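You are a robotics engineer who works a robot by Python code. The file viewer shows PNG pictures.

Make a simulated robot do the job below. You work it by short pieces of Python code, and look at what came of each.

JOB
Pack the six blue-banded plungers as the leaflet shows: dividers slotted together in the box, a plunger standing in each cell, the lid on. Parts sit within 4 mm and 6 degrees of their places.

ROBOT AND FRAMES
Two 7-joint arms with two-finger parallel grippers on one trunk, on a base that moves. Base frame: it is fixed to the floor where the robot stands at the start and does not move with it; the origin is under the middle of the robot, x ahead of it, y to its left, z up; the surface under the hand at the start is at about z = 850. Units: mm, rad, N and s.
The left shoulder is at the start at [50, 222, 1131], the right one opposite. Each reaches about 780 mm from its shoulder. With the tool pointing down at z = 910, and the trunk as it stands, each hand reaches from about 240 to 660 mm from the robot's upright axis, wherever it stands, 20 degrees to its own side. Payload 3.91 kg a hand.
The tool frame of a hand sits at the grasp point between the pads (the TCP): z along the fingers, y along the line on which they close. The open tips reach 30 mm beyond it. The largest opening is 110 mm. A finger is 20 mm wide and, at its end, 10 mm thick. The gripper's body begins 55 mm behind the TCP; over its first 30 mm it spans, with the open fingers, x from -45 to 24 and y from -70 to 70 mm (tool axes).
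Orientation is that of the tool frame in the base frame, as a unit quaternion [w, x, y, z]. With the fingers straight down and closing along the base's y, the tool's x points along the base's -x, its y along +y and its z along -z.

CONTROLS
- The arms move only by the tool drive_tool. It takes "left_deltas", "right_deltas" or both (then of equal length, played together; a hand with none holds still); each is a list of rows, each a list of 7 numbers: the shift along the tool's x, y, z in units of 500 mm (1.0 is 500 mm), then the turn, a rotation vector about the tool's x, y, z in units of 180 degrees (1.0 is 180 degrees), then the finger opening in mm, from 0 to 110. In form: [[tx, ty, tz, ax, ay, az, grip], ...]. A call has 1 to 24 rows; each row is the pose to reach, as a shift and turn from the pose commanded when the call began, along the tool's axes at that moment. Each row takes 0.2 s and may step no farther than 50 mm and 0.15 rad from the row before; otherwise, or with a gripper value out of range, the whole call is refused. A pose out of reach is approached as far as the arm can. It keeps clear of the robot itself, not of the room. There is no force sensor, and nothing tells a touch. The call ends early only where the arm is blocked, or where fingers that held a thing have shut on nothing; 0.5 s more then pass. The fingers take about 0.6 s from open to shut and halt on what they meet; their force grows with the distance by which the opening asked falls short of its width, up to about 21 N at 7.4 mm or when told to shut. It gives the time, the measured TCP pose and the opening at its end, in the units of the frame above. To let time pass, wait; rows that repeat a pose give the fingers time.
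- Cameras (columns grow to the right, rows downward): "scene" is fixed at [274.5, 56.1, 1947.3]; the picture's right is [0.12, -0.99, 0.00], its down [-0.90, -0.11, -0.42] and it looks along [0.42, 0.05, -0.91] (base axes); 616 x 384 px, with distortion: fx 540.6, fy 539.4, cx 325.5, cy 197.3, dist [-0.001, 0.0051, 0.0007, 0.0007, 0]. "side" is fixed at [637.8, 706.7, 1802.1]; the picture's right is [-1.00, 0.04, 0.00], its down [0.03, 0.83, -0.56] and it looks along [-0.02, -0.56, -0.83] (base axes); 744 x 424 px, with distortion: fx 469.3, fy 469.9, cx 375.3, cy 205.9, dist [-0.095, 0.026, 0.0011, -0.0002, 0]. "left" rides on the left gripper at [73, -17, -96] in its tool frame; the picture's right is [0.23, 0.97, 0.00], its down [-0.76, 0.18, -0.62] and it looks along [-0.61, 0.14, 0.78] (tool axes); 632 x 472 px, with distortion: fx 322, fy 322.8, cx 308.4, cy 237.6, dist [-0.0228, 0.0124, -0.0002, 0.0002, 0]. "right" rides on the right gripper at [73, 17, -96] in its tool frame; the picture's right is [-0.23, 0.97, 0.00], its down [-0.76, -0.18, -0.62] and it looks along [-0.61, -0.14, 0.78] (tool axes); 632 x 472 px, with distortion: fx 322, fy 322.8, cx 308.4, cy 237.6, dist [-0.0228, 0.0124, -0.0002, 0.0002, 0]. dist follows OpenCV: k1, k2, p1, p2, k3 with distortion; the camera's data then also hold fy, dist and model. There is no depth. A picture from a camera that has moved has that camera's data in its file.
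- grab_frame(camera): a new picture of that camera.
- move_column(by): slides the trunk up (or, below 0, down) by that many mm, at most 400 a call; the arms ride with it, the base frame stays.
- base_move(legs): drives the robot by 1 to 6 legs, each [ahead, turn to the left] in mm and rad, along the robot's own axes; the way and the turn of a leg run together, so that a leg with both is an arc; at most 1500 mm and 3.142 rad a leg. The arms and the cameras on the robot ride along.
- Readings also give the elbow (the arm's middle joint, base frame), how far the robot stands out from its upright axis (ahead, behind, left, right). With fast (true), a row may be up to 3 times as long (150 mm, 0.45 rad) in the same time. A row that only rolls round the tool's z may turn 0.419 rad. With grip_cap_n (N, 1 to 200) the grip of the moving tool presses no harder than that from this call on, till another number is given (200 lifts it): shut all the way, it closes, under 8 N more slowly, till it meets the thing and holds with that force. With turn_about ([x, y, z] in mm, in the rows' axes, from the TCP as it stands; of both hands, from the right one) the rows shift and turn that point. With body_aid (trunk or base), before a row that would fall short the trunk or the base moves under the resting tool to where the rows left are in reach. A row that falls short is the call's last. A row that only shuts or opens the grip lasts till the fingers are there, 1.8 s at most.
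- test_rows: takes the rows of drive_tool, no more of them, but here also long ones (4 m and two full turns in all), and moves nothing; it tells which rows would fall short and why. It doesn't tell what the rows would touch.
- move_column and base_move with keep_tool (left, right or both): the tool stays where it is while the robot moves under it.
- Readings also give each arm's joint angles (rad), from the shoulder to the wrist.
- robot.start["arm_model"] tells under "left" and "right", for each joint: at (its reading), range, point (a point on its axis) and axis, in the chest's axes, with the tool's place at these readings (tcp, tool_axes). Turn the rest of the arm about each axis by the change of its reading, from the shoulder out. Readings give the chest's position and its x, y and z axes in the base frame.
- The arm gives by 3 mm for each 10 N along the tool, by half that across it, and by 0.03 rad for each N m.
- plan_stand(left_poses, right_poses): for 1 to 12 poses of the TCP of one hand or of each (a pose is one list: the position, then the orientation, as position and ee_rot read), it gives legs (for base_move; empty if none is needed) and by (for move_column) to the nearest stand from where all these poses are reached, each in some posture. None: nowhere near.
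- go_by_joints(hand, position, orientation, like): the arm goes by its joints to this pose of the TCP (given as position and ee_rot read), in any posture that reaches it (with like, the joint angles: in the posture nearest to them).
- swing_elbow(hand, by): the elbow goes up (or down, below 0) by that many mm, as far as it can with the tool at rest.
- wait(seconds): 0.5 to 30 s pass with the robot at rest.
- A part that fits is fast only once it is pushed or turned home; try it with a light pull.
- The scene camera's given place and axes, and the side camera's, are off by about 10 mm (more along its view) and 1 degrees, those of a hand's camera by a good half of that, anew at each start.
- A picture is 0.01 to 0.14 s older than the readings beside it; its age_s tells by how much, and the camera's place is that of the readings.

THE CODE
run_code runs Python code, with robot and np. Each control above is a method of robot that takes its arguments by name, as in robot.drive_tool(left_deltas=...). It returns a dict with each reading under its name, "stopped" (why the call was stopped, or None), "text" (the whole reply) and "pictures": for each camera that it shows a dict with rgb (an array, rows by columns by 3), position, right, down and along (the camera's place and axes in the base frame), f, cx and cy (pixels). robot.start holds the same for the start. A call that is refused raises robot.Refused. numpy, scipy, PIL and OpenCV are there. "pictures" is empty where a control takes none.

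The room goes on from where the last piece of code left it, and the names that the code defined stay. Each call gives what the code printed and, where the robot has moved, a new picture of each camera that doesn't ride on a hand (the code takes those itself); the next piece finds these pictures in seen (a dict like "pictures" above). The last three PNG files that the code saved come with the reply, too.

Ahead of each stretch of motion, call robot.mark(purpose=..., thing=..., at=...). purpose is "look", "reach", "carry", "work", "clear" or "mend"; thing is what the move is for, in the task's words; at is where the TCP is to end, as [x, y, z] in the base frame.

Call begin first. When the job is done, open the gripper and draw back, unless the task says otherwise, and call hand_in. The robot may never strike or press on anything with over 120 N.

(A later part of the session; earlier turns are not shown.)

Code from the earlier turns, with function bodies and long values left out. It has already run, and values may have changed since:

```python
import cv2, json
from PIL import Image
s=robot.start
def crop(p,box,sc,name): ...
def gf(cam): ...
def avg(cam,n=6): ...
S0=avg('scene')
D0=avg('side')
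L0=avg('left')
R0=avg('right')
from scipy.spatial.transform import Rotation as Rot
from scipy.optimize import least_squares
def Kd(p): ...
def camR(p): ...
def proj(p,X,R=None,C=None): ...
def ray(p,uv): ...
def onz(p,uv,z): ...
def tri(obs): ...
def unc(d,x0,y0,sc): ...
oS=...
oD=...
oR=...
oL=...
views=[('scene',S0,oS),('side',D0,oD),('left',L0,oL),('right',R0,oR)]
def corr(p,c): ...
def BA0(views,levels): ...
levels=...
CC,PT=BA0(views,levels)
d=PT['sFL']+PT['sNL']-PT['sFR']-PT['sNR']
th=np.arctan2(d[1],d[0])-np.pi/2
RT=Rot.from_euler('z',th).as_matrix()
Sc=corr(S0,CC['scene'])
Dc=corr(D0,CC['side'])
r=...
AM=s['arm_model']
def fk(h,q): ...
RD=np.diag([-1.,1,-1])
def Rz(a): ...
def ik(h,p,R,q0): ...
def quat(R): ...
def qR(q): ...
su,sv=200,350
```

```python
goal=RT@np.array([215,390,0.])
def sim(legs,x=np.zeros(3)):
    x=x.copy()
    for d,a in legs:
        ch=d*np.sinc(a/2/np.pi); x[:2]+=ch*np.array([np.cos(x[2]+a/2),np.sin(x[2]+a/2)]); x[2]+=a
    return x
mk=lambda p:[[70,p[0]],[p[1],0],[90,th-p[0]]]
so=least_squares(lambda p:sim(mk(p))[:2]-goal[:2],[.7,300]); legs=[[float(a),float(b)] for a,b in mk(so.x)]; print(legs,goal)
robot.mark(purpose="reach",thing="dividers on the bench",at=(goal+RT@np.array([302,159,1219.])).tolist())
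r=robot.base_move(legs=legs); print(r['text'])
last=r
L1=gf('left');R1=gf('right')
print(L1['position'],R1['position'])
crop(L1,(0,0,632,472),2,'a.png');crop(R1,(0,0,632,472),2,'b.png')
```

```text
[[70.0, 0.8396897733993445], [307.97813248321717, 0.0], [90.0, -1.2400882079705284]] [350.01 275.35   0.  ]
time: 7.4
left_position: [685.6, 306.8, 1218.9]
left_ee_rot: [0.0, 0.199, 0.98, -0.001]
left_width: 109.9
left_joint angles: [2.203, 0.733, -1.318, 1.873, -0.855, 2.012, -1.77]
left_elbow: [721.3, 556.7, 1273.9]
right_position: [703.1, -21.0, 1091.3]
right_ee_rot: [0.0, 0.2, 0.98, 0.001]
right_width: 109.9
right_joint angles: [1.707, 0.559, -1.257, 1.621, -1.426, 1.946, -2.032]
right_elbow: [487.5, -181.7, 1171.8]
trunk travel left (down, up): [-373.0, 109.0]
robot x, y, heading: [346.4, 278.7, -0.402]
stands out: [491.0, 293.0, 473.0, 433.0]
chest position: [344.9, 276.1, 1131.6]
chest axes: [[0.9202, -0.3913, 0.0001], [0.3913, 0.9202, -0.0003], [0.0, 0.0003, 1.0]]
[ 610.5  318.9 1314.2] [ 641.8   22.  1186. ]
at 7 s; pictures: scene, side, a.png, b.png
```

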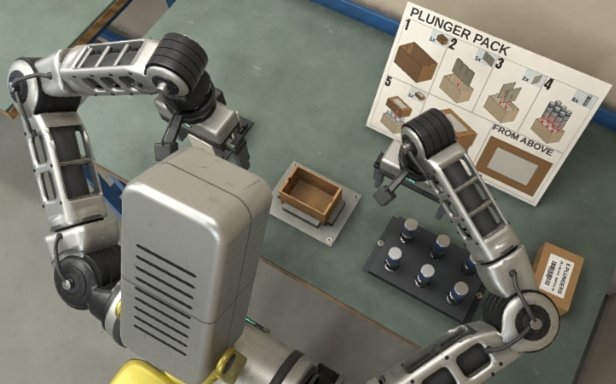

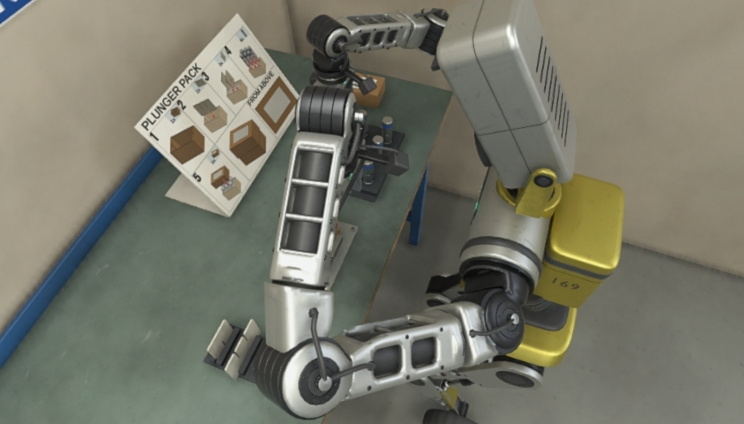

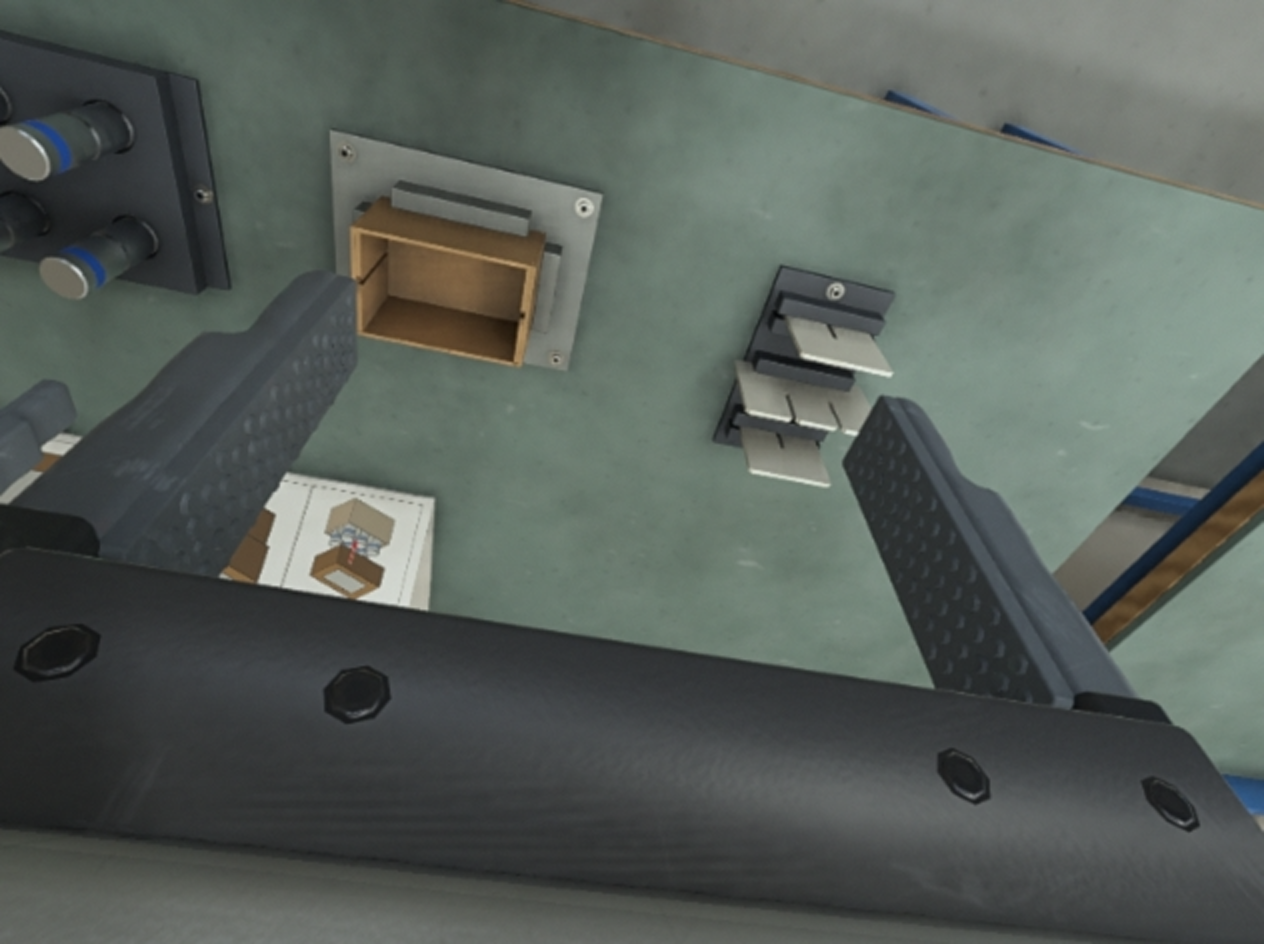

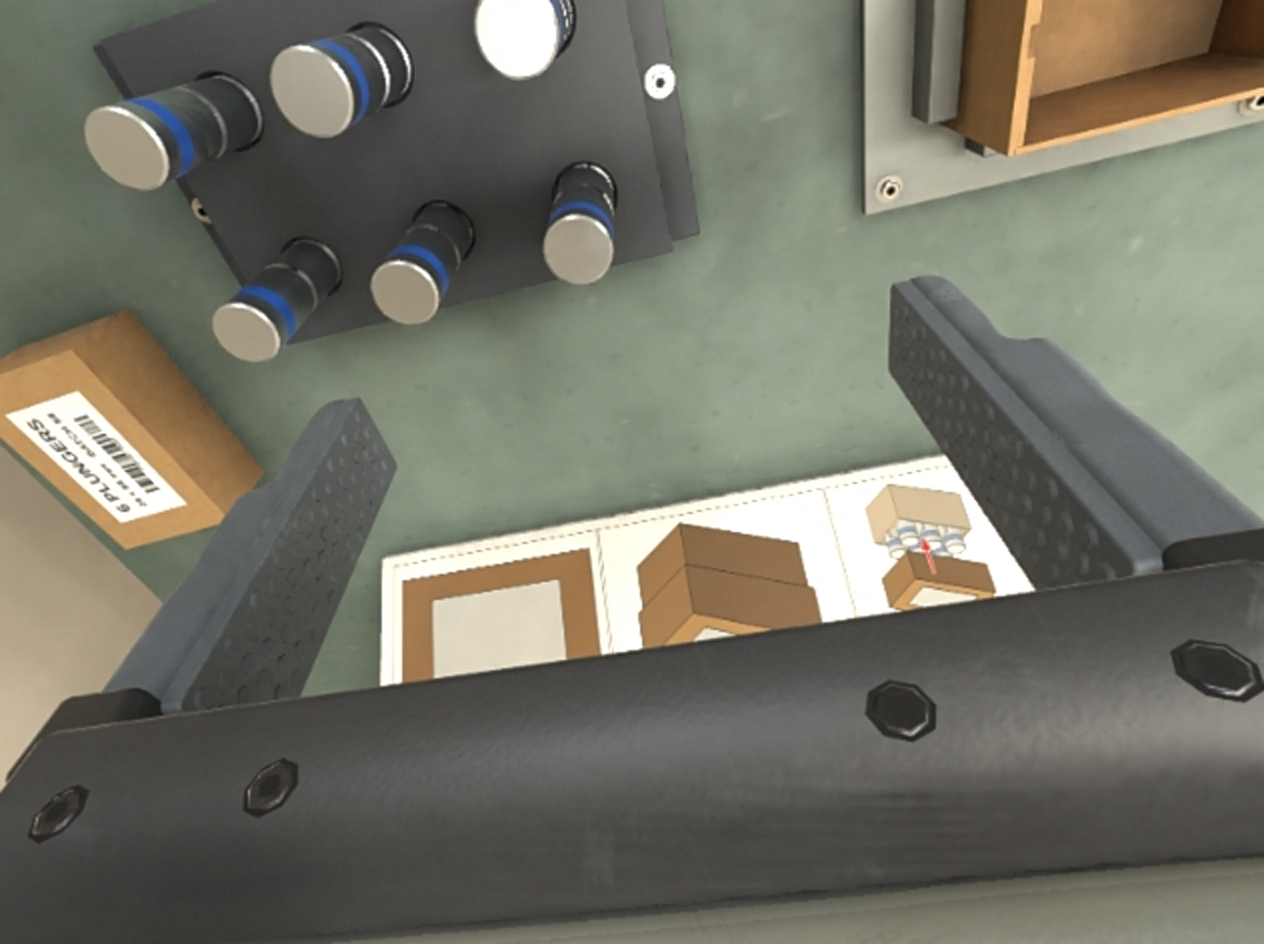

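```python
rd1=r
crop(L1,(155,55,315,195),8,'a.png');crop(L1,(345,125,475,255),8,'b.png');crop(R1,(0,140,215,290),6,'c.png')
```

```text
at 7 s; pictures: a.png, b.png, c.png
```

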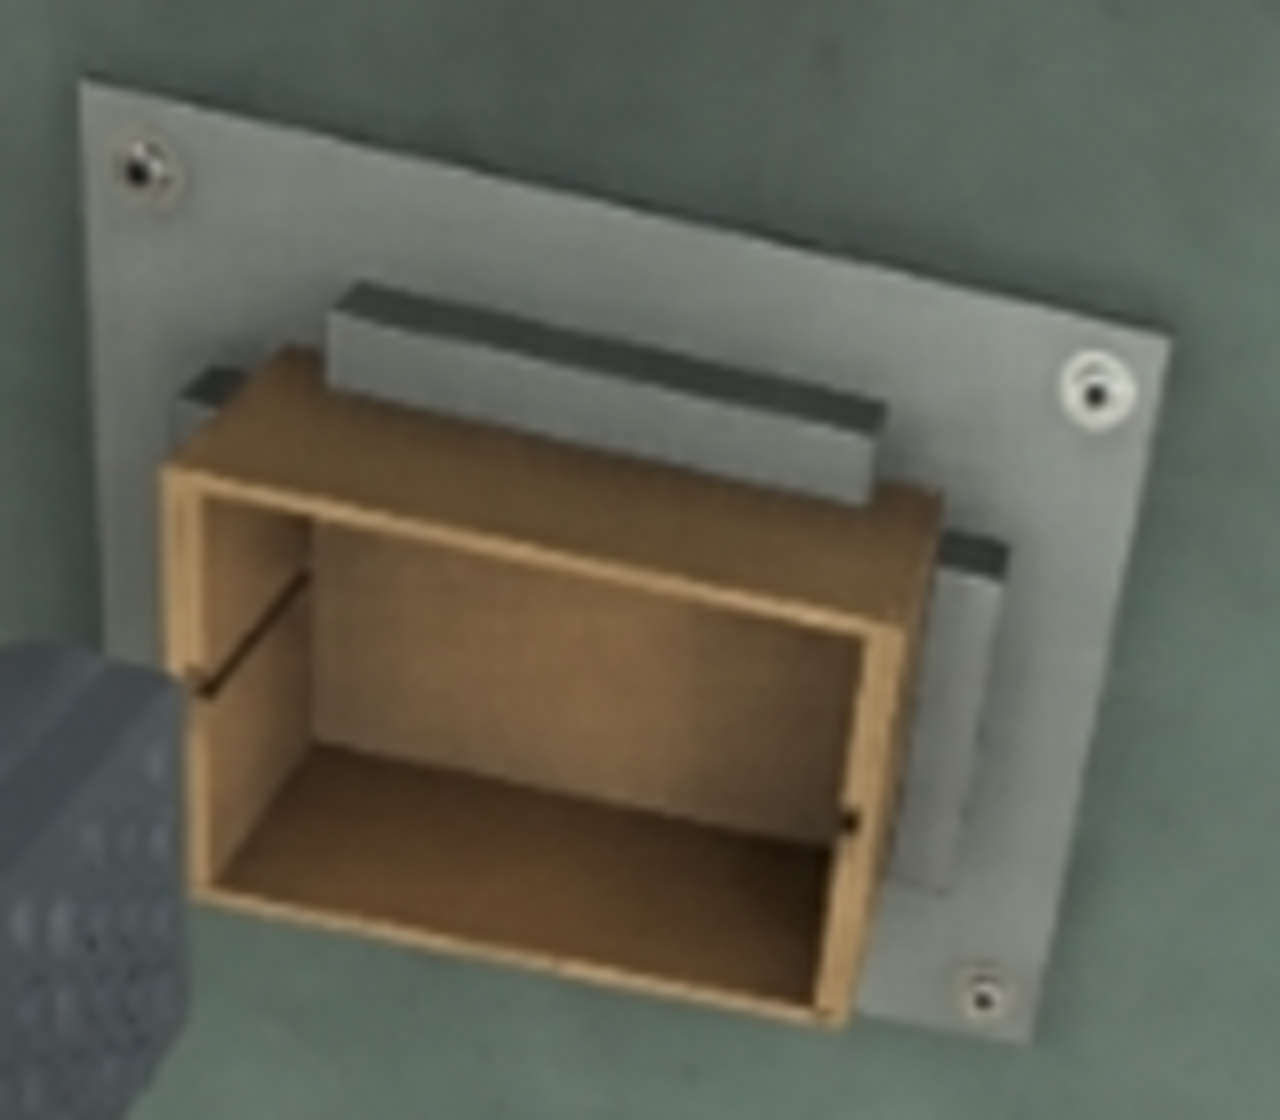

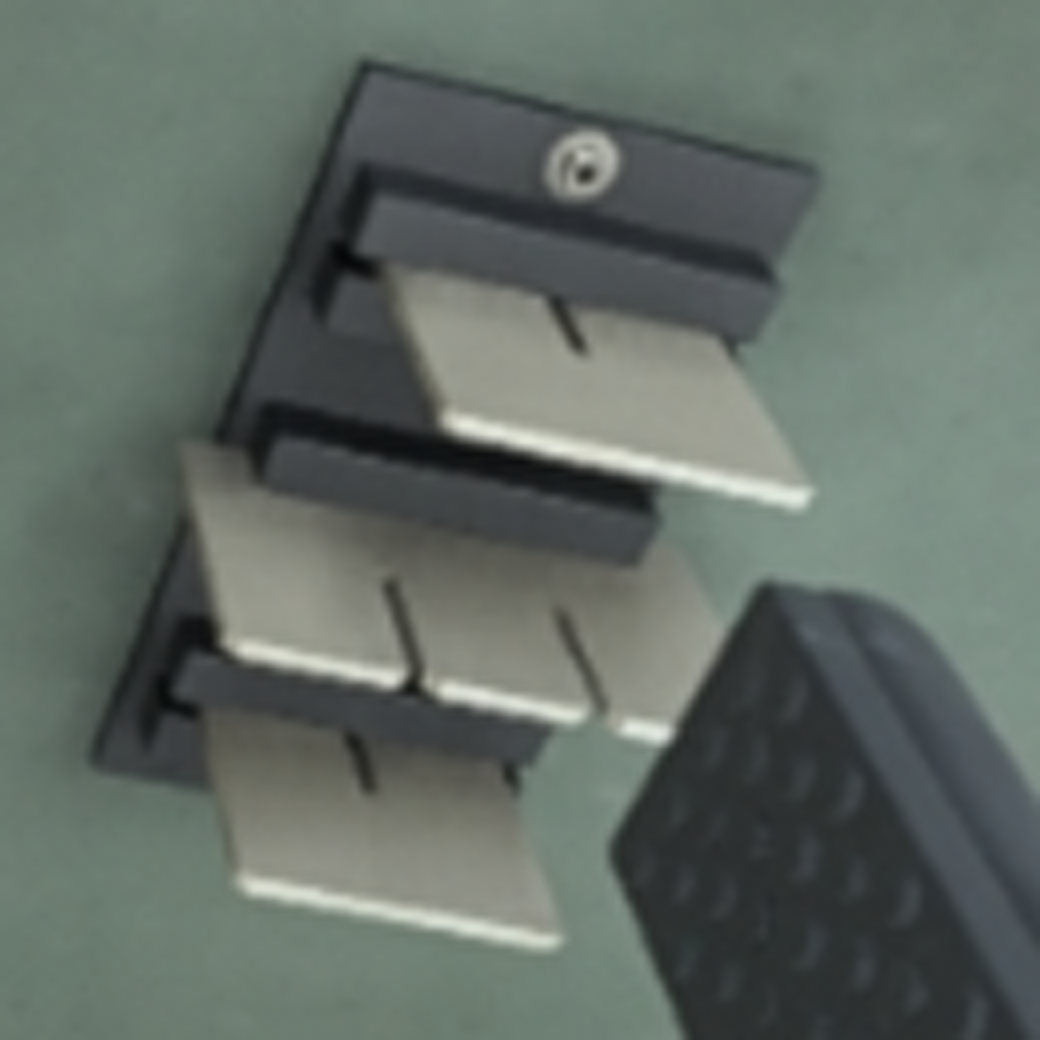

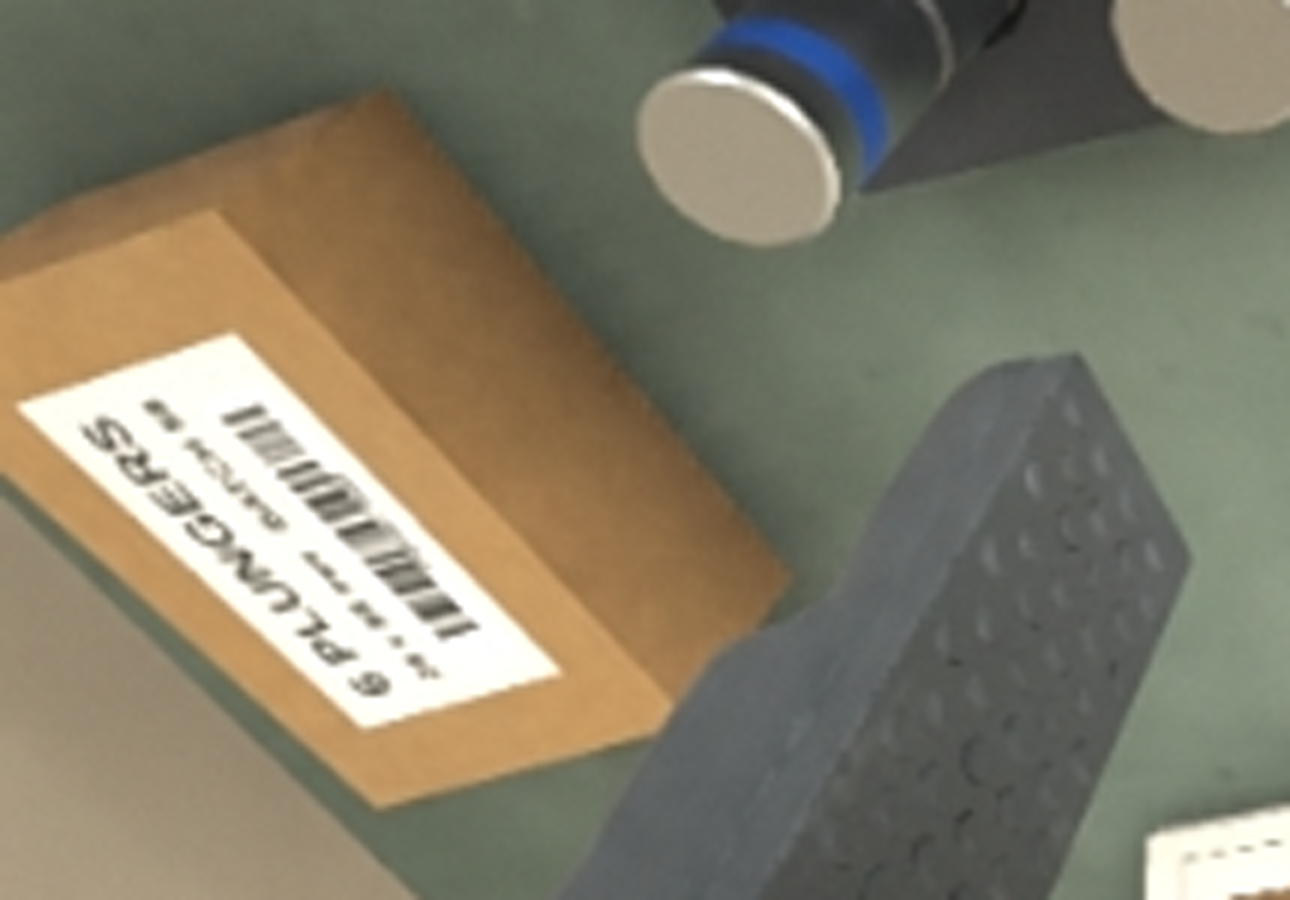

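```python
oL1=unc(dict(sNR=(139,171),sNL=(1096,394),sFL=(984,998),cNR=(80,79),cNL=(1172,340),cFL=(1029,1043),bNR=(162,463),bNL=(905,626),bFL=(845,1028),bFR=(191,900)),155,55,8)
oL1.update(unc(dict(rs=(585,171),rNR=(365,66),rNL=(820,173),dNR=(444,420),dNL=(810,498),dMR=(228,646),dFR=(238,884),dFL=(561,942)),345,125,8))
oL1.update(unc(dict(tL=(203,196),pFL=(64,278),fBL=(435,497)),0,0,2))
oR1=unc(dict(lNL=(215,208),lFR=(378,808),pFR=(737,158)),0,140,6)
oR1.update(unc(dict(pNR=(127,148),pNM=(312,90),pFM=(406,292),pFL=(578,250),tL=(660,82),sFR=(890,189),cFR=(866,214),fBR=(382,558)),0,0,2))
def tiles(items,name,w=40,sc=8,cols=4):
    # items: (pic,(u,v)) -> tile w px square; prints origins
    ims=[];org=[]
    for p,(u,v) in items:
        x0=int(round(u))-w//2;y0=int(round(v))-w//2
        im=cv2.copyMakeBorder(p['rgb'],200,200,200,200,cv2.BORDER_CONSTANT)[y0+200:y0+200+w,x0+200:x0+200+w]
        ims.append(cv2.resize(im,None,fx=sc,fy=sc,interpolation=cv2.INTER_CUBIC));org.append((x0,y0))
    while len(ims)%cols: ims.append(ims[0]*0)
    Image.fromarray(np.vstack([np.hstack(ims[i:i+cols]) for i in range(0,len(ims),cols)])).save(name)
    def back(X,Y):
        i=int(Y//(w*sc))*cols+int(X//(w*sc)); return (org[i][0]+(X%(w*sc)+.5)/sc-.5,org[i][1]+(Y%(w*sc)+.5)/sc-.5)
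    return back
bk=tiles([(L0,(175,160)),(L0,(435,215)),(R1,(185,215)),(R1,(450,160))],'a.png',w=70,sc=8,cols=2)
```

```text
at 7 s; pictures: a.png
```

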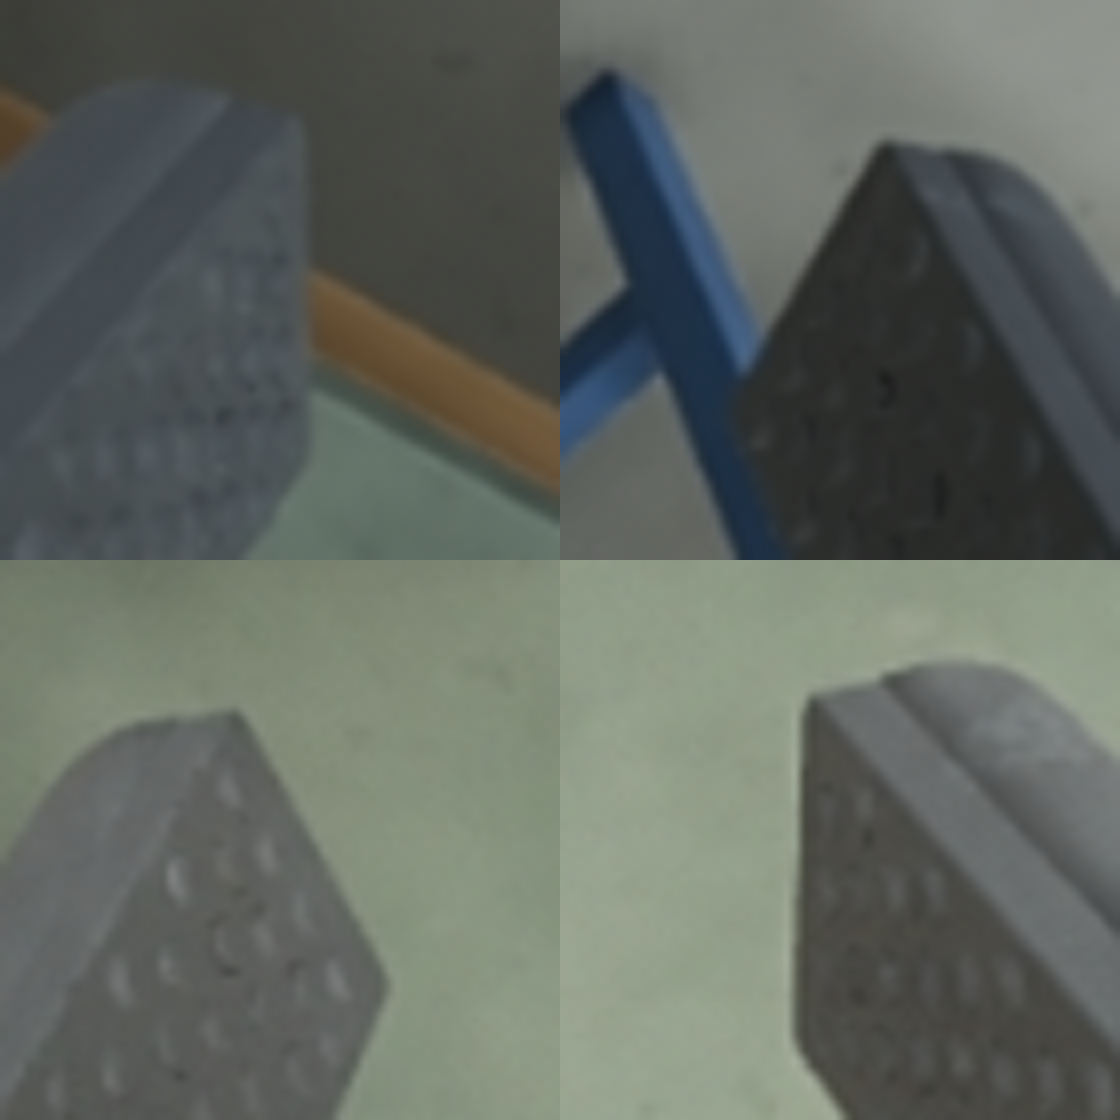

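```python
import time
from scipy.sparse import lil_matrix
def nomRC(h):
    sg=-1 if h=='left' else 1
    rr=np.array([-sg*.2280,.9737,0]);al=np.array([-.6066,-sg*.1420,.7823]);al/=np.linalg.norm(al);rr-=al*(rr@al);rr/=np.linalg.norm(rr)
    return np.array([rr,np.cross(al,rr),al]).T,np.array([73,sg*17,-96.])
FO={'left':[(1,-1,110,bk(302,118)),(-1,-1,110,bk(311,457)),(1,1,110,bk(886,140)),(-1,1,110,bk(728,405))],
    'right':[(1,-1,110,bk(238,709)),(-1,-1,110,bk(390,987)),(1,1,110,bk(807,698)),(-1,1,110,bk(795,1045))]}
# everything below in the bench frame (u ahead, v left) = base @ RT
def toolread(h,p,rd):
    Rn,tn=nomRC(h); R1_=camR(p)@Rn.T; R2=qR(rd[h+'_ee_rot'])
    R=Rot.from_matrix([R1_,R2]).mean().as_matrix()
    t1=np.array(p['position'])-R1_@tn; t2=np.array(rd[h+'_position'])
    return RT.T@R,(t1+t2)/2@RT,(t1-t2)@RT,Rot.from_matrix(R1_@R2.T).as_rotvec()
def mkcam(p,R,C):
    q=dict(p);q['position']=C;q['right'],q['down'],q['along']=R.T;return q
def handcam(h,p,R,t,c=None):
    c=CC[h] if c is None else c; Rn,tn=nomRC(h)
    return mkcam(p,R@Rn@Rot.from_rotvec(c[3:]).as_matrix(),t+R@(tn+Rn@c[:3]))
V={}
def addview(n,h,p,rd,o,sg=0.4):
    if h in('left','right'):
        R,t,dt,dr=toolread(h,p,rd); V[n]=dict(h=h,p=p,o=o,R=R,t=t,sg=sg); print(n,t,dt,dr*1000)
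    else: V[n]=dict(h=h,p=mkcam(p,RT.T@camR(p),np.array(p['position'])@RT),o=o,sg=sg)
addview('S0','scene',S0,None,oS);addview('D0','side',D0,None,oD)
addview('L0','left',L0,s,oL);addview('R0','right',R0,s,oR);addview('L1','left',L1,rd1,oL1);addview('R1','right',R1,rd1,oR1,0.5)
cams=['scene','side','left','right']
CV={};TP={}
def BA(verbose=True):
    global PT,FP
    sig=np.array([[7,7,14,.012,.012,.012]]*2+[[4,4,6,.007,.007,.007]]*2)
    hv=[n for n in V if 'R' in V[n]]; ps=np.array([.7,.7,.7,.001,.001,.001])
    def cam(n,c,d):
        v=V[n];cc=c[cams.index(v['h'])]
        if 'R' not in v: return corr(v['p'],cc)
        e=d[hv.index(n)]; return handcam(v['h'],v['p'],Rot.from_rotvec(e[3:]).as_matrix()@v['R'],v['t']+e[:3],cc)
    c0=np.array([CC[k] for k in cams]);d0=np.zeros((len(hv),6))
    names=sorted({k for v in V.values() for k in v['o'] if sum(k in w['o'] for w in V.values())>1});ix={k:i for i,k in enumerate(names)}
    C0={n:cam(n,c0,d0) for n in V}
    X0=np.array([tri([(C0[n],V[n]['o'][k]) for n in V if k in V[n]['o']])[0] for k in names])
    n1=24+6*len(hv)
    def f(x):
        c=x[:24].reshape(4,6)*sig;d=x[24:n1].reshape(-1,6)*ps;fp=np.array([10,0,30])+x[n1:n1+3]*[.5,.3,.5];X=x[n1+3:].reshape(-1,3);r=[x[:n1+3]]
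        for n,v in V.items():
            ks=[k for k in v['o'] if k in ix]
            if ks: r.append(((proj(cam(n,c,d),X[[ix[k] for k in ks]])-np.array([v['o'][k] for k in ks]))/v['sg']).ravel())
        for h in FO:
            q=handcam(h,L0,np.eye(3),np.zeros(3),c[cams.index(h)])
            r.append(((proj(q,[[a*fp[0],b*(w/2+fp[1]),fp[2]] for a,b,w,_ in FO[h]])-np.array([o[3] for o in FO[h]]))/0.3).ravel())
        for g in levels:
            z=X[[ix[k] for k in g if k in ix],2]
            if len(z)>1:r.append((z-z.mean())/0.3)
        return np.concatenate(r)
    so=least_squares(f,np.r_[(c0/sig).ravel(),d0.ravel(),0,0,0,X0.ravel()],loss='soft_l1',f_scale=2,max_nfev=25)
    x=so.x;c=x[:24].reshape(4,6)*sig;d=x[24:n1].reshape(-1,6)*ps;FP=np.array([10,0,30])+x[n1:n1+3]*[.5,.3,.5]
    CC.update(zip(cams,c));PT=dict(zip(names,x[n1+3:].reshape(-1,3)))
    print('rms',np.sqrt(np.mean(so.fun**2)),'finger',FP)
    for k in cams: print(k,CC[k][:3],np.degrees(CC[k][3:]))
    for n in V:
        CV[n]=cam(n,c,d)
        bad={k:(proj(CV[n],PT[k])-V[n]['o'][k]).round(1) for k in V[n]['o'] if k in PT and np.linalg.norm(proj(CV[n],PT[k])-V[n]['o'][k])>1}
        if n in hv:
            e=d[hv.index(n)];TP[n]=(Rot.from_rotvec(e[3:]).as_matrix()@V[n]['R'],V[n]['t']+e[:3]);print(n,TP[n][1],e[:3],e[3:]*1000,bad)
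        else: print(n,bad)
    if verbose:
        for k in PT: print(k,PT[k],end='; ')
t0=time.time();BA();print(time.time()-t0)
```

```text
L0 [ 216.37  264.27 1219.16] [-1.29  0.83 -1.28] [ 0.51 -2.57  1.48]
R0 [ 462.47   50.9  1091.58] [-2.96 -0.57 -1.04] [ 0.75 -1.65  1.4 ]
L1 [ 511.36  549.09 1218.53] [-0.86 -1.37 -0.73] [-0.08  0.37 -0.15]
R1 [ 655.56  254.1  1090.64] [-0.23 -1.24 -1.32] [-0.74 -0.13  1.28]
rms 0.5981939139635727 finger [ 9.53  0.18 29.91]
scene [-0.79 -9.4   9.71] [-0.32 -1.07 -0.22]
side [-3.09 -0.53 11.74] [ 0.35 -0.53  0.36]
left [ 0.12 -0.58  8.03] [-0.56 -0.45 -0.39]
right [-1.25 -0.57  9.64] [-0.03  0.3  -0.01]
S0 {}
D0 {}
L0 [ 216.32  264.41 1218.72] [-0.04  0.14 -0.44] [-0.07  0.24  0.72] {'bNR': array([-0.6, -1.4])}
R0 [ 462.23   50.54 1091.78] [-0.24 -0.37  0.2 ] [-0.04 -0.08 -0.08] {}
L1 [ 511.37  548.83 1218.75] [ 0.02 -0.26  0.22] [-0.29 -0.31 -0.59] {}
R1 [ 655.72  254.56 1090.65] [0.16 0.46 0.02] [ 0.25 -0.05 -0.01] {}
bFL [674.56 513.49 916.69]; bFR [676.11 402.83 916.72]; bNL [602.4  512.97 916.73]; bNR [603.36 400.95 916.88]; cFL [707.91 547.49 852.16]; cFR [709.59 368.71 852.12]; cNL [569.39 546.32 852.21]; cNR [570.8  367.28 852.23]; dFL [718.19 761.5  923.21]; dFR [719.36 696.57 923.22]; dML [667.5  781.18 922.48]; dMR [669.5  675.83 922.53]; dNL [617.4  760.8  923.16]; dNR [618.41 695.55 923.14]; fBL [874.26 449.93 849.68]; fBR [878.99  27.51 849.65]; fTL [1025.12  451.53 1112.72]; fTR [1028.1    30.1  1112.72]; lFL [789.72 -14.12 893.9 ]; lFR [795.32 -92.73 893.86]; lNL [670.03 -23.53 893.84]; lNR [ 677.73 -102.27  893.88]; pFL [666.23 237.2  938.84]; pFM [666.79 167.57 938.82]; pFR [667.22  97.23 938.9 ]; pNL [596.2  236.76 938.99]; pNM [596.43 166.89 938.95]; pNR [597.34  96.94 938.91]; rNL [587.   772.13 851.63]; rNR [588.05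 682.53 851.37]; rs [595.79 728.33 853.74]; sFL [698.93 537.31 854.2 ]; sFR [699.49 379.1  854.12]; sNL [580.27 536.15 854.21]; sNR [581.23 377.52 854.16]; tL [631.44 280.5  853.56]; tR [632.57  53.67 853.76]; 2.064990997314453
at 7 s; pictures: none, as the robot has not moved
```

```python
from scipy.spatial.transform import Slerp
CMD={'left':[TP['L1'][0].copy(),TP['L1'][1].copy(),110.],'right':[TP['R1'][0].copy(),TP['R1'][1].copy(),110.]}
LOG=[]
def Y(deg): return Rz(np.radians(deg))@RD
def plan(h,wps,vmax=42,wmax=.135,rnd=30,acc=18,vend=None):
    # wps: (pos, R or None, grip or None[, speed cap mm/row]); returns poses along a rounded path
    R,p,g=CMD[h]; Ps=[np.array(p)];Rs=[R];Gs=[g];caps=[]
    for w in wps:
        Ps.append(np.array(w[0],float));Rs.append(Rs[-1] if w[1] is None else w[1]);Gs.append(Gs[-1] if w[2] is None else w[2]);caps.append(w[3] if len(w)>3 else vmax)
    Ls=[max(np.linalg.norm(Ps[i+1]-Ps[i]),Rot.from_matrix(Rs[i+1]@Rs[i].T).magnitude()*vmax/wmax,.5) for i in range(len(wps))]
    S=np.r_[0,np.cumsum(Ls)];N=max(int(S[-1]*2),8);ss=np.linspace(0,S[-1],N+1);ds=ss[1]
    Q=[Rot.from_matrix(r).as_quat() for r in Rs]
    for i in range(1,len(Q)):
        if Q[i]@Q[i-1]<0:Q[i]=-Q[i]
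    qq=Slerp(S,Rot.from_quat(Q))(np.clip(ss,0,S[-1])).as_quat()
    for i in range(1,len(qq)):
        if qq[i]@qq[i-1]<0:qq[i]=-qq[i]
    A=np.c_[np.array([np.interp(ss,S,np.array(Ps)[:,k]) for k in range(3)]).T,qq]
    B=A.copy()
    for j in range(1,len(S)-1):
        d=min(rnd,Ls[j-1]/2,Ls[j]/2); at=lambda x:np.array([np.interp(x,ss,A[:,k]) for k in range(7)])
        a,b,c=at(S[j]-d),at(S[j]),at(S[j]+d);m=abs(ss-S[j])<d;t=((ss[m]-S[j]+d)/2/d)[:,None]
        B[m]=(1-t)**2*a+2*t*(1-t)*b+t*t*c
    v=np.array([caps[min(np.searchsorted(S,x,'right')-1,len(caps)-1)] for x in ss],float);v[0]=v[-1]=min(3,v.min())
    for i in range(1,N+1):v[i]=min(v[i],np.sqrt(v[i-1]**2+2*acc*ds))
    for i in range(N-1,-1,-1):v[i]=min(v[i],np.sqrt(v[i+1]**2+2*acc*ds))
    T=np.r_[0,np.cumsum(2*ds/(v[1:]+v[:-1]))];n=int(np.ceil(T[-1]));sk=np.interp(np.arange(1,n+1)*T[-1]/n,T,ss)
    out=[]
    for x in sk:
        b=np.array([np.interp(x,ss,B[:,k]) for k in range(7)]);out.append((Rot.from_quat(b[3:]).as_matrix(),b[:3],float(np.interp(x,S,Gs))))
    return out
def rows(h,poses):
    R,p,_=CMD[h]
    return [[*map(float,R.T@(pp-p)/500),*map(float,Rot.from_matrix(R.T@Rr).as_rotvec()/np.pi),float(g)] for Rr,pp,g in poses]
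def meas(h,r=None):
    r=last if r is None else r
    return RT.T@qR(r[h+'_ee_rot']),np.array(r[h+'_position'])@RT
def run(pl,**kw):
    global last
    n=max(len(v) for v in pl.values());pl={h:v+[v[-1]]*(n-len(v)) for h,v in pl.items()}
    for i in range(0,n,24):
        last=robot.drive_tool(**{h+'_deltas':rows(h,v[i:i+24]) for h,v in pl.items()},**kw)
        for h,v in pl.items():
            CMD[h]=list(v[i:i+24][-1]);R,p=meas(h);er=Rot.from_matrix(R@CMD[h][0].T).as_rotvec()*1000
            LOG.append((h,CMD[h][1],p-CMD[h][1],er))
            print(h,'n',n,'t',last['time'],'cmd',CMD[h][1],'err',p-CMD[h][1],'rot',er.round(1),'w',last[h+'_width'],'chz',last['chest position'][2],'q',last[h+'_joint angles'])
        if last['stopped']: print('STOPPED',last['text']); raise RuntimeError(last['stopped'])
    return last
def go(h,*wps,cap=None,**kw): return run({h:plan(h,wps,**kw)},**({} if cap is None else dict(grip_cap_n=cap)))
def grip(h,g,cap=None): return run({h:[(CMD[h][0],CMD[h][1],g)]},**({} if cap is None else dict(grip_cap_n=cap)))
def mark(pu,th_,p): robot.mark(purpose=pu,thing=th_,at=[float(x) for x in RT@np.array(p,float)])
def snap(n,h):
    p=gf(h);addview(n,h,p,last,{},0.5);V[n]['cmd']=list(CMD[h]);V[n]['rd']={k:v for k,v in last.items() if k!='pictures'};CV[n]=handcam(h,p,V[n]['R'],V[n]['t']);return CV[n]
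def onplane(p,uv,ax,val):
    c,v=ray(p,uv);return c+v*(val-c[ax])/v[ax]
o=unc(dict(a=(183,440),b=(392,578),c=(560,607)),345,125,8)
for k in o: print(onplane(CV['L1'],o[k],0,667.5))
print(onplane(CV['L1'],unc(dict(a=(584,355)),345,125,8)['a'],0,616.5))
tgt=[668.5,728.5,985]
pl=plan('left',[(tgt,Y(90.5),36)]);print(len(pl),robot.test_rows(left_deltas=rows('left',pl))['text'])
mark('reach','long divider',tgt);run({'left':pl})
L2=snap('L2','left');crop(L2,(0,0,632,472),2,'a.png')
```

```text
[667.5  676.3  851.16]
[667.5  712.99 888.75]
[667.5  748.17 885.83]
[616.5  728.81 887.53]
14 every row is in reach
left n 14 t 10.7 cmd [668.5 728.5 985. ] err [0.41 0.6  1.6 ] rot [5.  3.9 4.6] w 35.3 chz 1131.4 q [1.948, 1.063, -1.932, 1.649, -1.396, 1.532, -1.007]
L2 [668.3  730.25 985.88] [-1.23  2.3  -1.44] [ 0.01 -2.   -0.38]
at 11 s; pictures: scene, side, a.png
```

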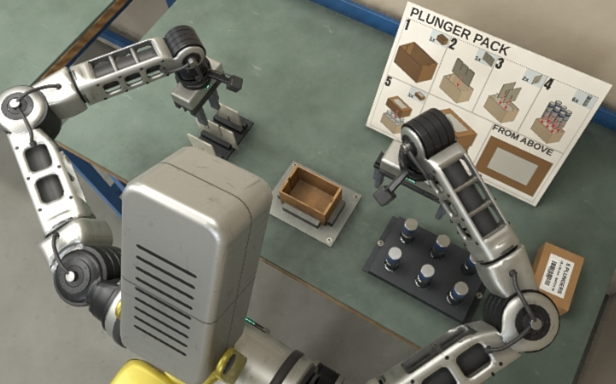

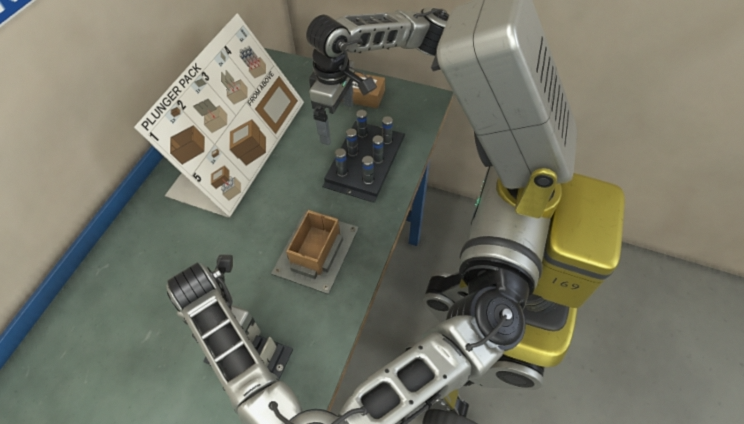

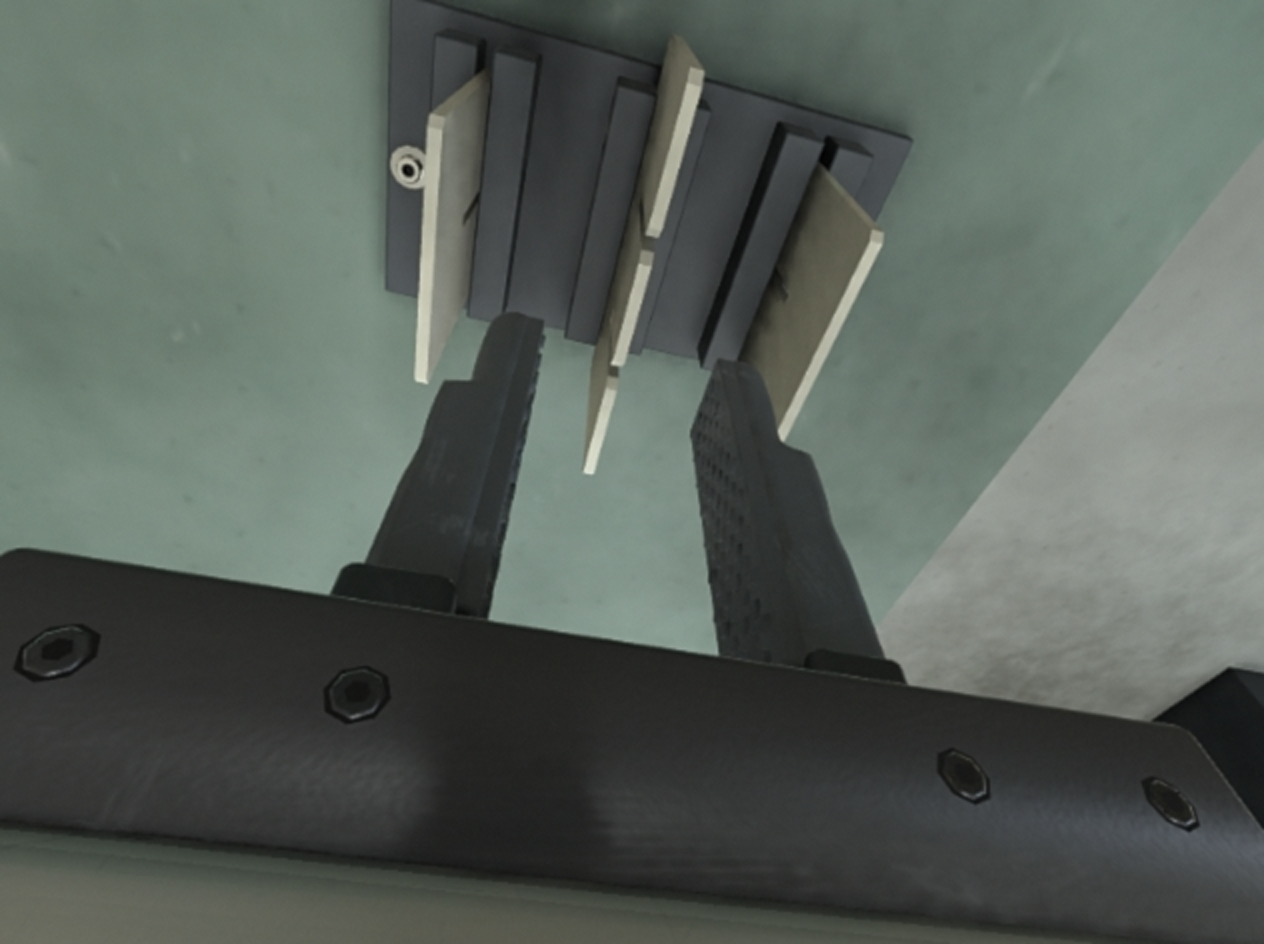

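```python
bk=tiles([(L2,(x/2,y/2)) for x,y in [(436,121),(422,380),(696,77),(590,470),(877,238),(783,437),(408,168),(650,243),(617,370),(680,42),(912,140),(388,290),(540,322),(720,362),(692,432),(470,215)]],'a.png',w=30,sc=10)
```

```text
at 11 s; pictures: a.png
```

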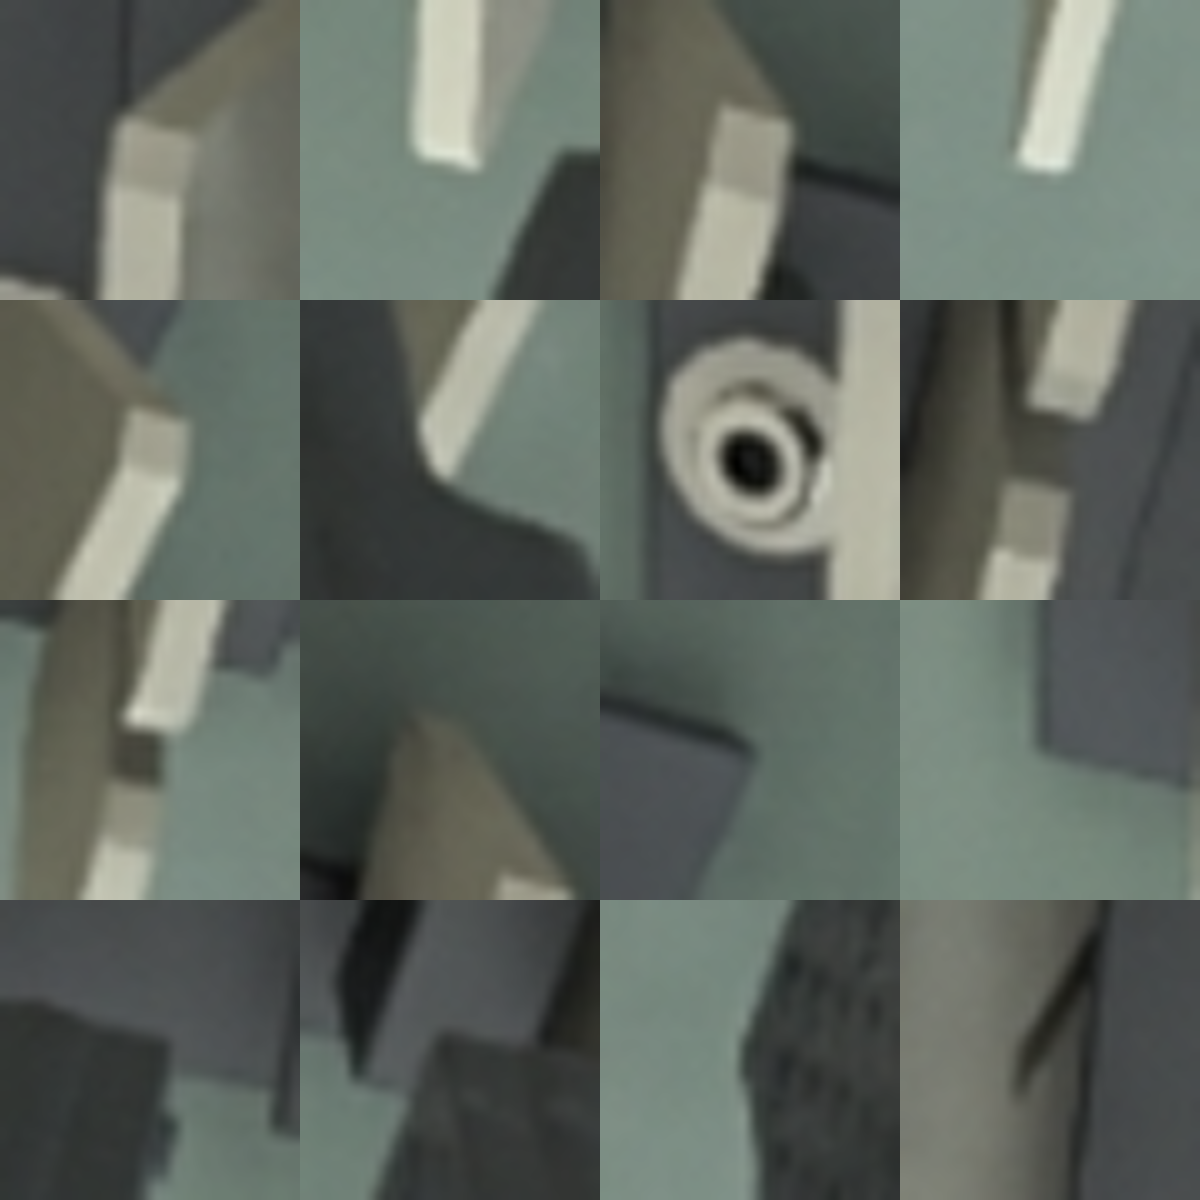

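```python
V['L2']['o']=dict(dNR=bk(148,193),dNL=bk(447,164),dMR=bk(743,193),dML=bk(1044,170),dFR=bk(150,470),dFL=bk(428,478),rs=bk(749,461),rNL=bk(1041,749))
FO['left']+=[(1,-1,35.5,bk(170,1044)),(1,1,35.5,bk(442,1032)),(-1,1,35.5,bk(742,1052))]
BA()
print()
z=PT['dMR'][2]
for xy in [(743,193),(1073,380),(1026,555),(157,726),(122,845),(1044,170),(706,186),(781,201),(148,193),(447,164),(150,470),(428,478)]: print(onz(CV['L2'],bk(*xy),z))
print(onz(CV['L2'],bk(757,113),z-2),onz(CV['L2'],bk(158,127),z-2))
q=handcam('left',L0,np.eye(3),np.zeros(3))
for o in FO['left']: print(o[:3],onz(q,o[3],30))
```

```text
rms 36.38589582532311 finger [ 9.66  0.32 30.95]
scene [-7.    2.02 11.06] [ 0.41 -0.7   0.1 ]
side [ 3.41 -0.05 14.95] [ 0.33 -1.05  1.21]
left [-0.33 -3.69  8.38] [-1.55 -0.34 -0.07]
right [-1.25 -2.23  9.96] [-0.46  0.29  0.18]
S0 {'rs': array([ 4.5, -5.3]), 'dFL': array([-12.4,  12.9]), 'dFR': array([-19.6,   9.6]), 'dML': array([-2.4,  0. ]), 'dMR': array([-4.1, -0.4]), 'dNL': array([ 6.4, -2. ]), 'dNR': array([11.4, -2.9]), 'rNL': array([8.2, 1. ])}
D0 {'rs': array([-8.5, -0.1]), 'dFL': array([27.8, -6.7]), 'dFR': array([25.3, -3.5]), 'dML': array([ 1.7, -0.1]), 'dMR': array([0.5, 2.1]), 'dNL': array([-6.6,  0.2]), 'dNR': array([-9.5, -1.5]), 'rNL': array([-4.9,  0.7])}
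L0 [ 216.26  263.49 1215.17] [-0.11 -0.78 -3.99] [-1.57  2.4  -0.54] {'sNR': array([-0.3,  1. ]), 'tL': array([-0.1, -1.5]), 'bNR': array([-0.3, -1.3])}
R0 [ 461.78   50.97 1090.97] [-0.68  0.07 -0.61] [ 0.27  0.39 -0.61] {}
L1 [ 511.5   547.92 1218.03] [ 0.15 -1.17 -0.51] [-1.03 -1.11 -5.01] {'rs': array([-4.5,  9.2]), 'rNL': array([-12.2,   2.1]), 'dNR': array([-12.7,   7.8]), 'dNL': array([-10.3,   3.9]), 'dMR': array([6.2, 0.1]), 'dFR': array([ 20.9, -12.5]), 'dFL': array([ 11.9, -16.4]), 'tL': array([ 0.4, -1.2])}
R1 [ 656.22  254.83 1090.97] [0.66 0.73 0.33] [ 0.65 -0.49 -1.04] {'tL': array([0.3, 1. ])}
L2 [668.8  733.39 986.99] [0.5  3.13 1.11] [1.82 6.95 0.24] {'dNR': array([142.8,   1.2]), 'dNL': array([129.9,   1.1]), 'dFR': array([-29.6,  -0.3]), 'dFL': array([-62.9,   1.3]), 'rs': array([172.2,  34.5]), 'rNL': array([169.4,  11.2])}
bFL [678.44 513.39 917.85]; bFR [678.81 403.06 917.86]; bNL [605.98 513.5  917.87]; bNR [605.87 401.95 917.97]; cFL [713.21 547.54 853.55]; cFR [711.71 368.91 853.47]; cNL [574.14 547.58 853.58]; cNR [573.91 369.26 853.42]; dFL [661.13 737.78 970.93]; dFR [653.77 687.04 988.23]; dML [666.87 780.2  933.38]; dMR [667.61 680.6  933.42]; dNL [642.31 762.24 904.82]; dNR [652.85 693.58 897.47]; fBL [879.15 448.78 852.22]; fBR [879.43  27.41 852.08]; fTL [1026.77  447.91 1116.53]; fTR [1025.48   27.07 1116.41]; lFL [790.21 -14.37 893.76]; lFR [795.47 -93.04 893.73]; lNL [670.28 -22.92 893.54]; lNR [ 676.71 -101.06  893.65]; pFL [667.64 237.55 938.18]; pFM [667.85 167.96 938.26]; pFR [667.93  97.56 938.28]; pNL [597.43 237.57 938.33]; pNM [597.37 167.68 938.23]; pNR [597.96  97.7  938.11]; rNL [612.64 772.94 820.73]; rNR [593.4  683.03 854.92]; rs [620.84 732.5  847.77]; sFL [703.94 537.41 855.83]; sFR [701.48 379.16 855.71]; sNL [584.83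 537.35 855.83]; sNR [584.41 379.34 855.65]; tL [634.93 280.8  848.74]; tR [636.25  54.4  848.51]; 
[667.51 680.86 933.42]
[667.36 709.04 933.42]
[667.27 717.05 933.42]
[667.19 743.55 933.42]
[667.27 750.78 933.42]
[666.66 780.07 933.42]
[668.94 680.98 933.42]
[666.02 680.77 933.42]
[714.67 700.09 933.42]
[714.59 760.33 933.42]
[619.42 699.89 933.42]
[618.23 756.32 933.42]
[667.53 678.49 931.42] [714.83 698.15 931.42]
(1, -1, 110) [ 10.55 -54.81  30.  ]
(-1, -1, 110) [ -8.35 -54.88  30.  ]
(1, 1, 110) [ 9.64 54.91 30.  ]
(-1, 1, 110) [-9.14 54.69 30.  ]
(1, -1, 35.5) [ 10.19 -18.45  30.  ]
(1, 1, 35.5) [10.04 17.87 30.  ]
(-1, 1, 35.5) [-9.31 17.81 30.  ]
at 11 s; pictures: none, as the robot has not moved
```

```python
V['L2']['o']=dict(dFR=bk(148,193),dFL=bk(447,164),dMR=bk(743,193),dML=bk(1044,170),dNR=bk(150,470),dNL=bk(428,478),rsF=bk(749,461),rFL=bk(1041,749),rNR=bk(757,757))
BA()
print()
z=PT['dMR'][2]
for xy in [(743,193),(1073,380),(1026,555),(157,726),(122,845),(1044,170),(706,186),(781,201),(148,193),(447,164),(150,470),(428,478)]: print(onz(CV['L2'],bk(*xy),z))
print(onz(CV['L2'],bk(757,113),z-2),onz(CV['L2'],bk(158,127),z-2))
q=handcam('left',L0,np.eye(3),np.zeros(3))
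for o in FO['left']: print(o[:3],onz(q,o[3],30))
```

```text
rms 0.8114688780465168 finger [ 9.63  0.69 29.92]
scene [-1.04 -8.42  7.91] [-0.27 -1.11 -0.3 ]
side [-0.73 -1.17 10.31] [ 0.31 -0.62  0.32]
left [ 0.02 -0.52  6.71] [-0.58 -0.39 -0.41]
right [-1.51 -0.39  8.38] [-0.03  0.39 -0.02]
S0 {}
D0 {'dNL': array([ 1.2, -1. ])}
L0 [ 216.17  264.53 1218.72] [-0.19  0.26 -0.44] [-0.01  0.33  0.91] {'bNR': array([-0.5, -1.4])}
R0 [ 462.24   50.68 1091.72] [-0.22 -0.22  0.14] [-0.09 -0.12  0.01] {}
L1 [ 510.85  549.14 1218.87] [-0.51  0.06  0.34] [-0.28 -0.21 -0.15] {'dNR': array([1.2, 0.1]), 'dNL': array([-1.2, -1. ])}
R1 [ 655.61  254.78 1090.69] [0.05 0.68 0.05] [ 0.24 -0.03  0.12] {}
L2 [669.21 729.4  985.78] [ 0.91 -0.85 -0.1 ] [ 0.08  0.04 -0.14] {'dNL': array([-0.9,  3.9])}
bFL [673.43 514.12 917.89]; bFR [675.11 403.46 917.92]; bNL [601.26 513.49 917.94]; bNR [602.36 401.47 918.08]; cFL [706.8  548.21 853.32]; cFR [708.77 369.37 853.28]; cNL [568.23 546.83 853.38]; cNR [569.88 367.79 853.38]; dFL [717.26 762.09 924.84]; dFR [717.95 697.84 924.95]; dML [666.19 782.06 924.65]; dMR [667.44 676.94 924.74]; dNL [614.68 759.1  924.91]; dNR [616.45 696.76 925.01]; fBL [873.49 450.86 850.62]; fBR [878.66  28.29 850.58]; fTL [1024.14  452.52 1114.09]; fTR [1027.59   31.   1114.08]; lFL [789.55 -13.63 894.52]; lFR [795.17 -92.27 894.47]; lNL [669.72 -23.19 894.48]; lNR [ 677.59 -101.94  894.51]; pFL [665.58 237.68 939.77]; pFM [666.2  168.01 939.76]; pFR [666.69  97.65 939.81]; pNL [595.52 237.2  939.94]; pNM [595.81 167.26 939.88]; pNR [596.8   97.29 939.82]; rNL [585.5 772.7 853. ]; rNR [586.63 683.05 852.81]; rs [594.45 729.   854.73]; sFL [697.82 538.01 855.37]; sFR [698.66 379.75 855.29]; sNL [579.13 536.67 855.39]; sNR [580.3  378.03 855.33]; tL [630.72 281.04 854.53];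 tR [631.99  54.12 854.72]; 
[667.37 677.04 924.74]
[667.17 707.14 924.74]
[667.06 715.66 924.74]
[666.94 743.72 924.74]
[667.01 751.35 924.74]
[666.31 782.1  924.74]
[668.91 677.17 924.74]
[665.79 676.93 924.74]
[718.04 698.   924.74]
[717.48 762.12 924.74]
[616.18 696.99 924.74]
[615.19 756.46 924.74]
[667.46 674.44 922.74] [718.22 695.85 922.74]
(1, -1, 110) [  9.55 -55.73  30.  ]
(-1, -1, 110) [ -9.58 -55.63  30.  ]
(1, 1, 110) [ 9.56 55.93 30.  ]
(-1, 1, 110) [-9.31 55.62 30.  ]
(1, -1, 35.5) [  9.49 -18.54  30.  ]
(1, 1, 35.5) [ 9.65 18.42 30.  ]
(-1, 1, 35.5) [-9.84 18.36 30.  ]
at 11 s; pictures: none, as the robot has not moved
```

```python
del V['L2']['o']['dNL']
def pick(h,wps,g,cap=None,**kw):
    pl=plan(h,wps,**kw);pl.append((pl[-1][0],pl[-1][1],g));return run({h:pl},**({} if cap is None else dict(grip_cap_n=cap)))
tgt=[666.3,728.6,929.5]
mark('reach','long divider',tgt)
pick('left',[(tgt,Y(90.4),20)],0,acc=10)
L3=snap('L3','left');crop(L3,(0,0,632,472),2,'a.png')
```

```text
left n 6 t 12.5 cmd [666.3 728.6 929.5] err [ 1.39 -1.21 -0.3 ] rot [ 2.2  3.3 -2.5] w 2.3 chz 1132.0 q [1.859, 1.066, -1.997, 1.665, -1.447, 1.389, -1.005]
L3 [667.17 728.72 928.92] [-1.04  2.68 -0.56] [-1.38 -1.71 -2.26]
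at 13 s; pictures: scene, side, a.png
```

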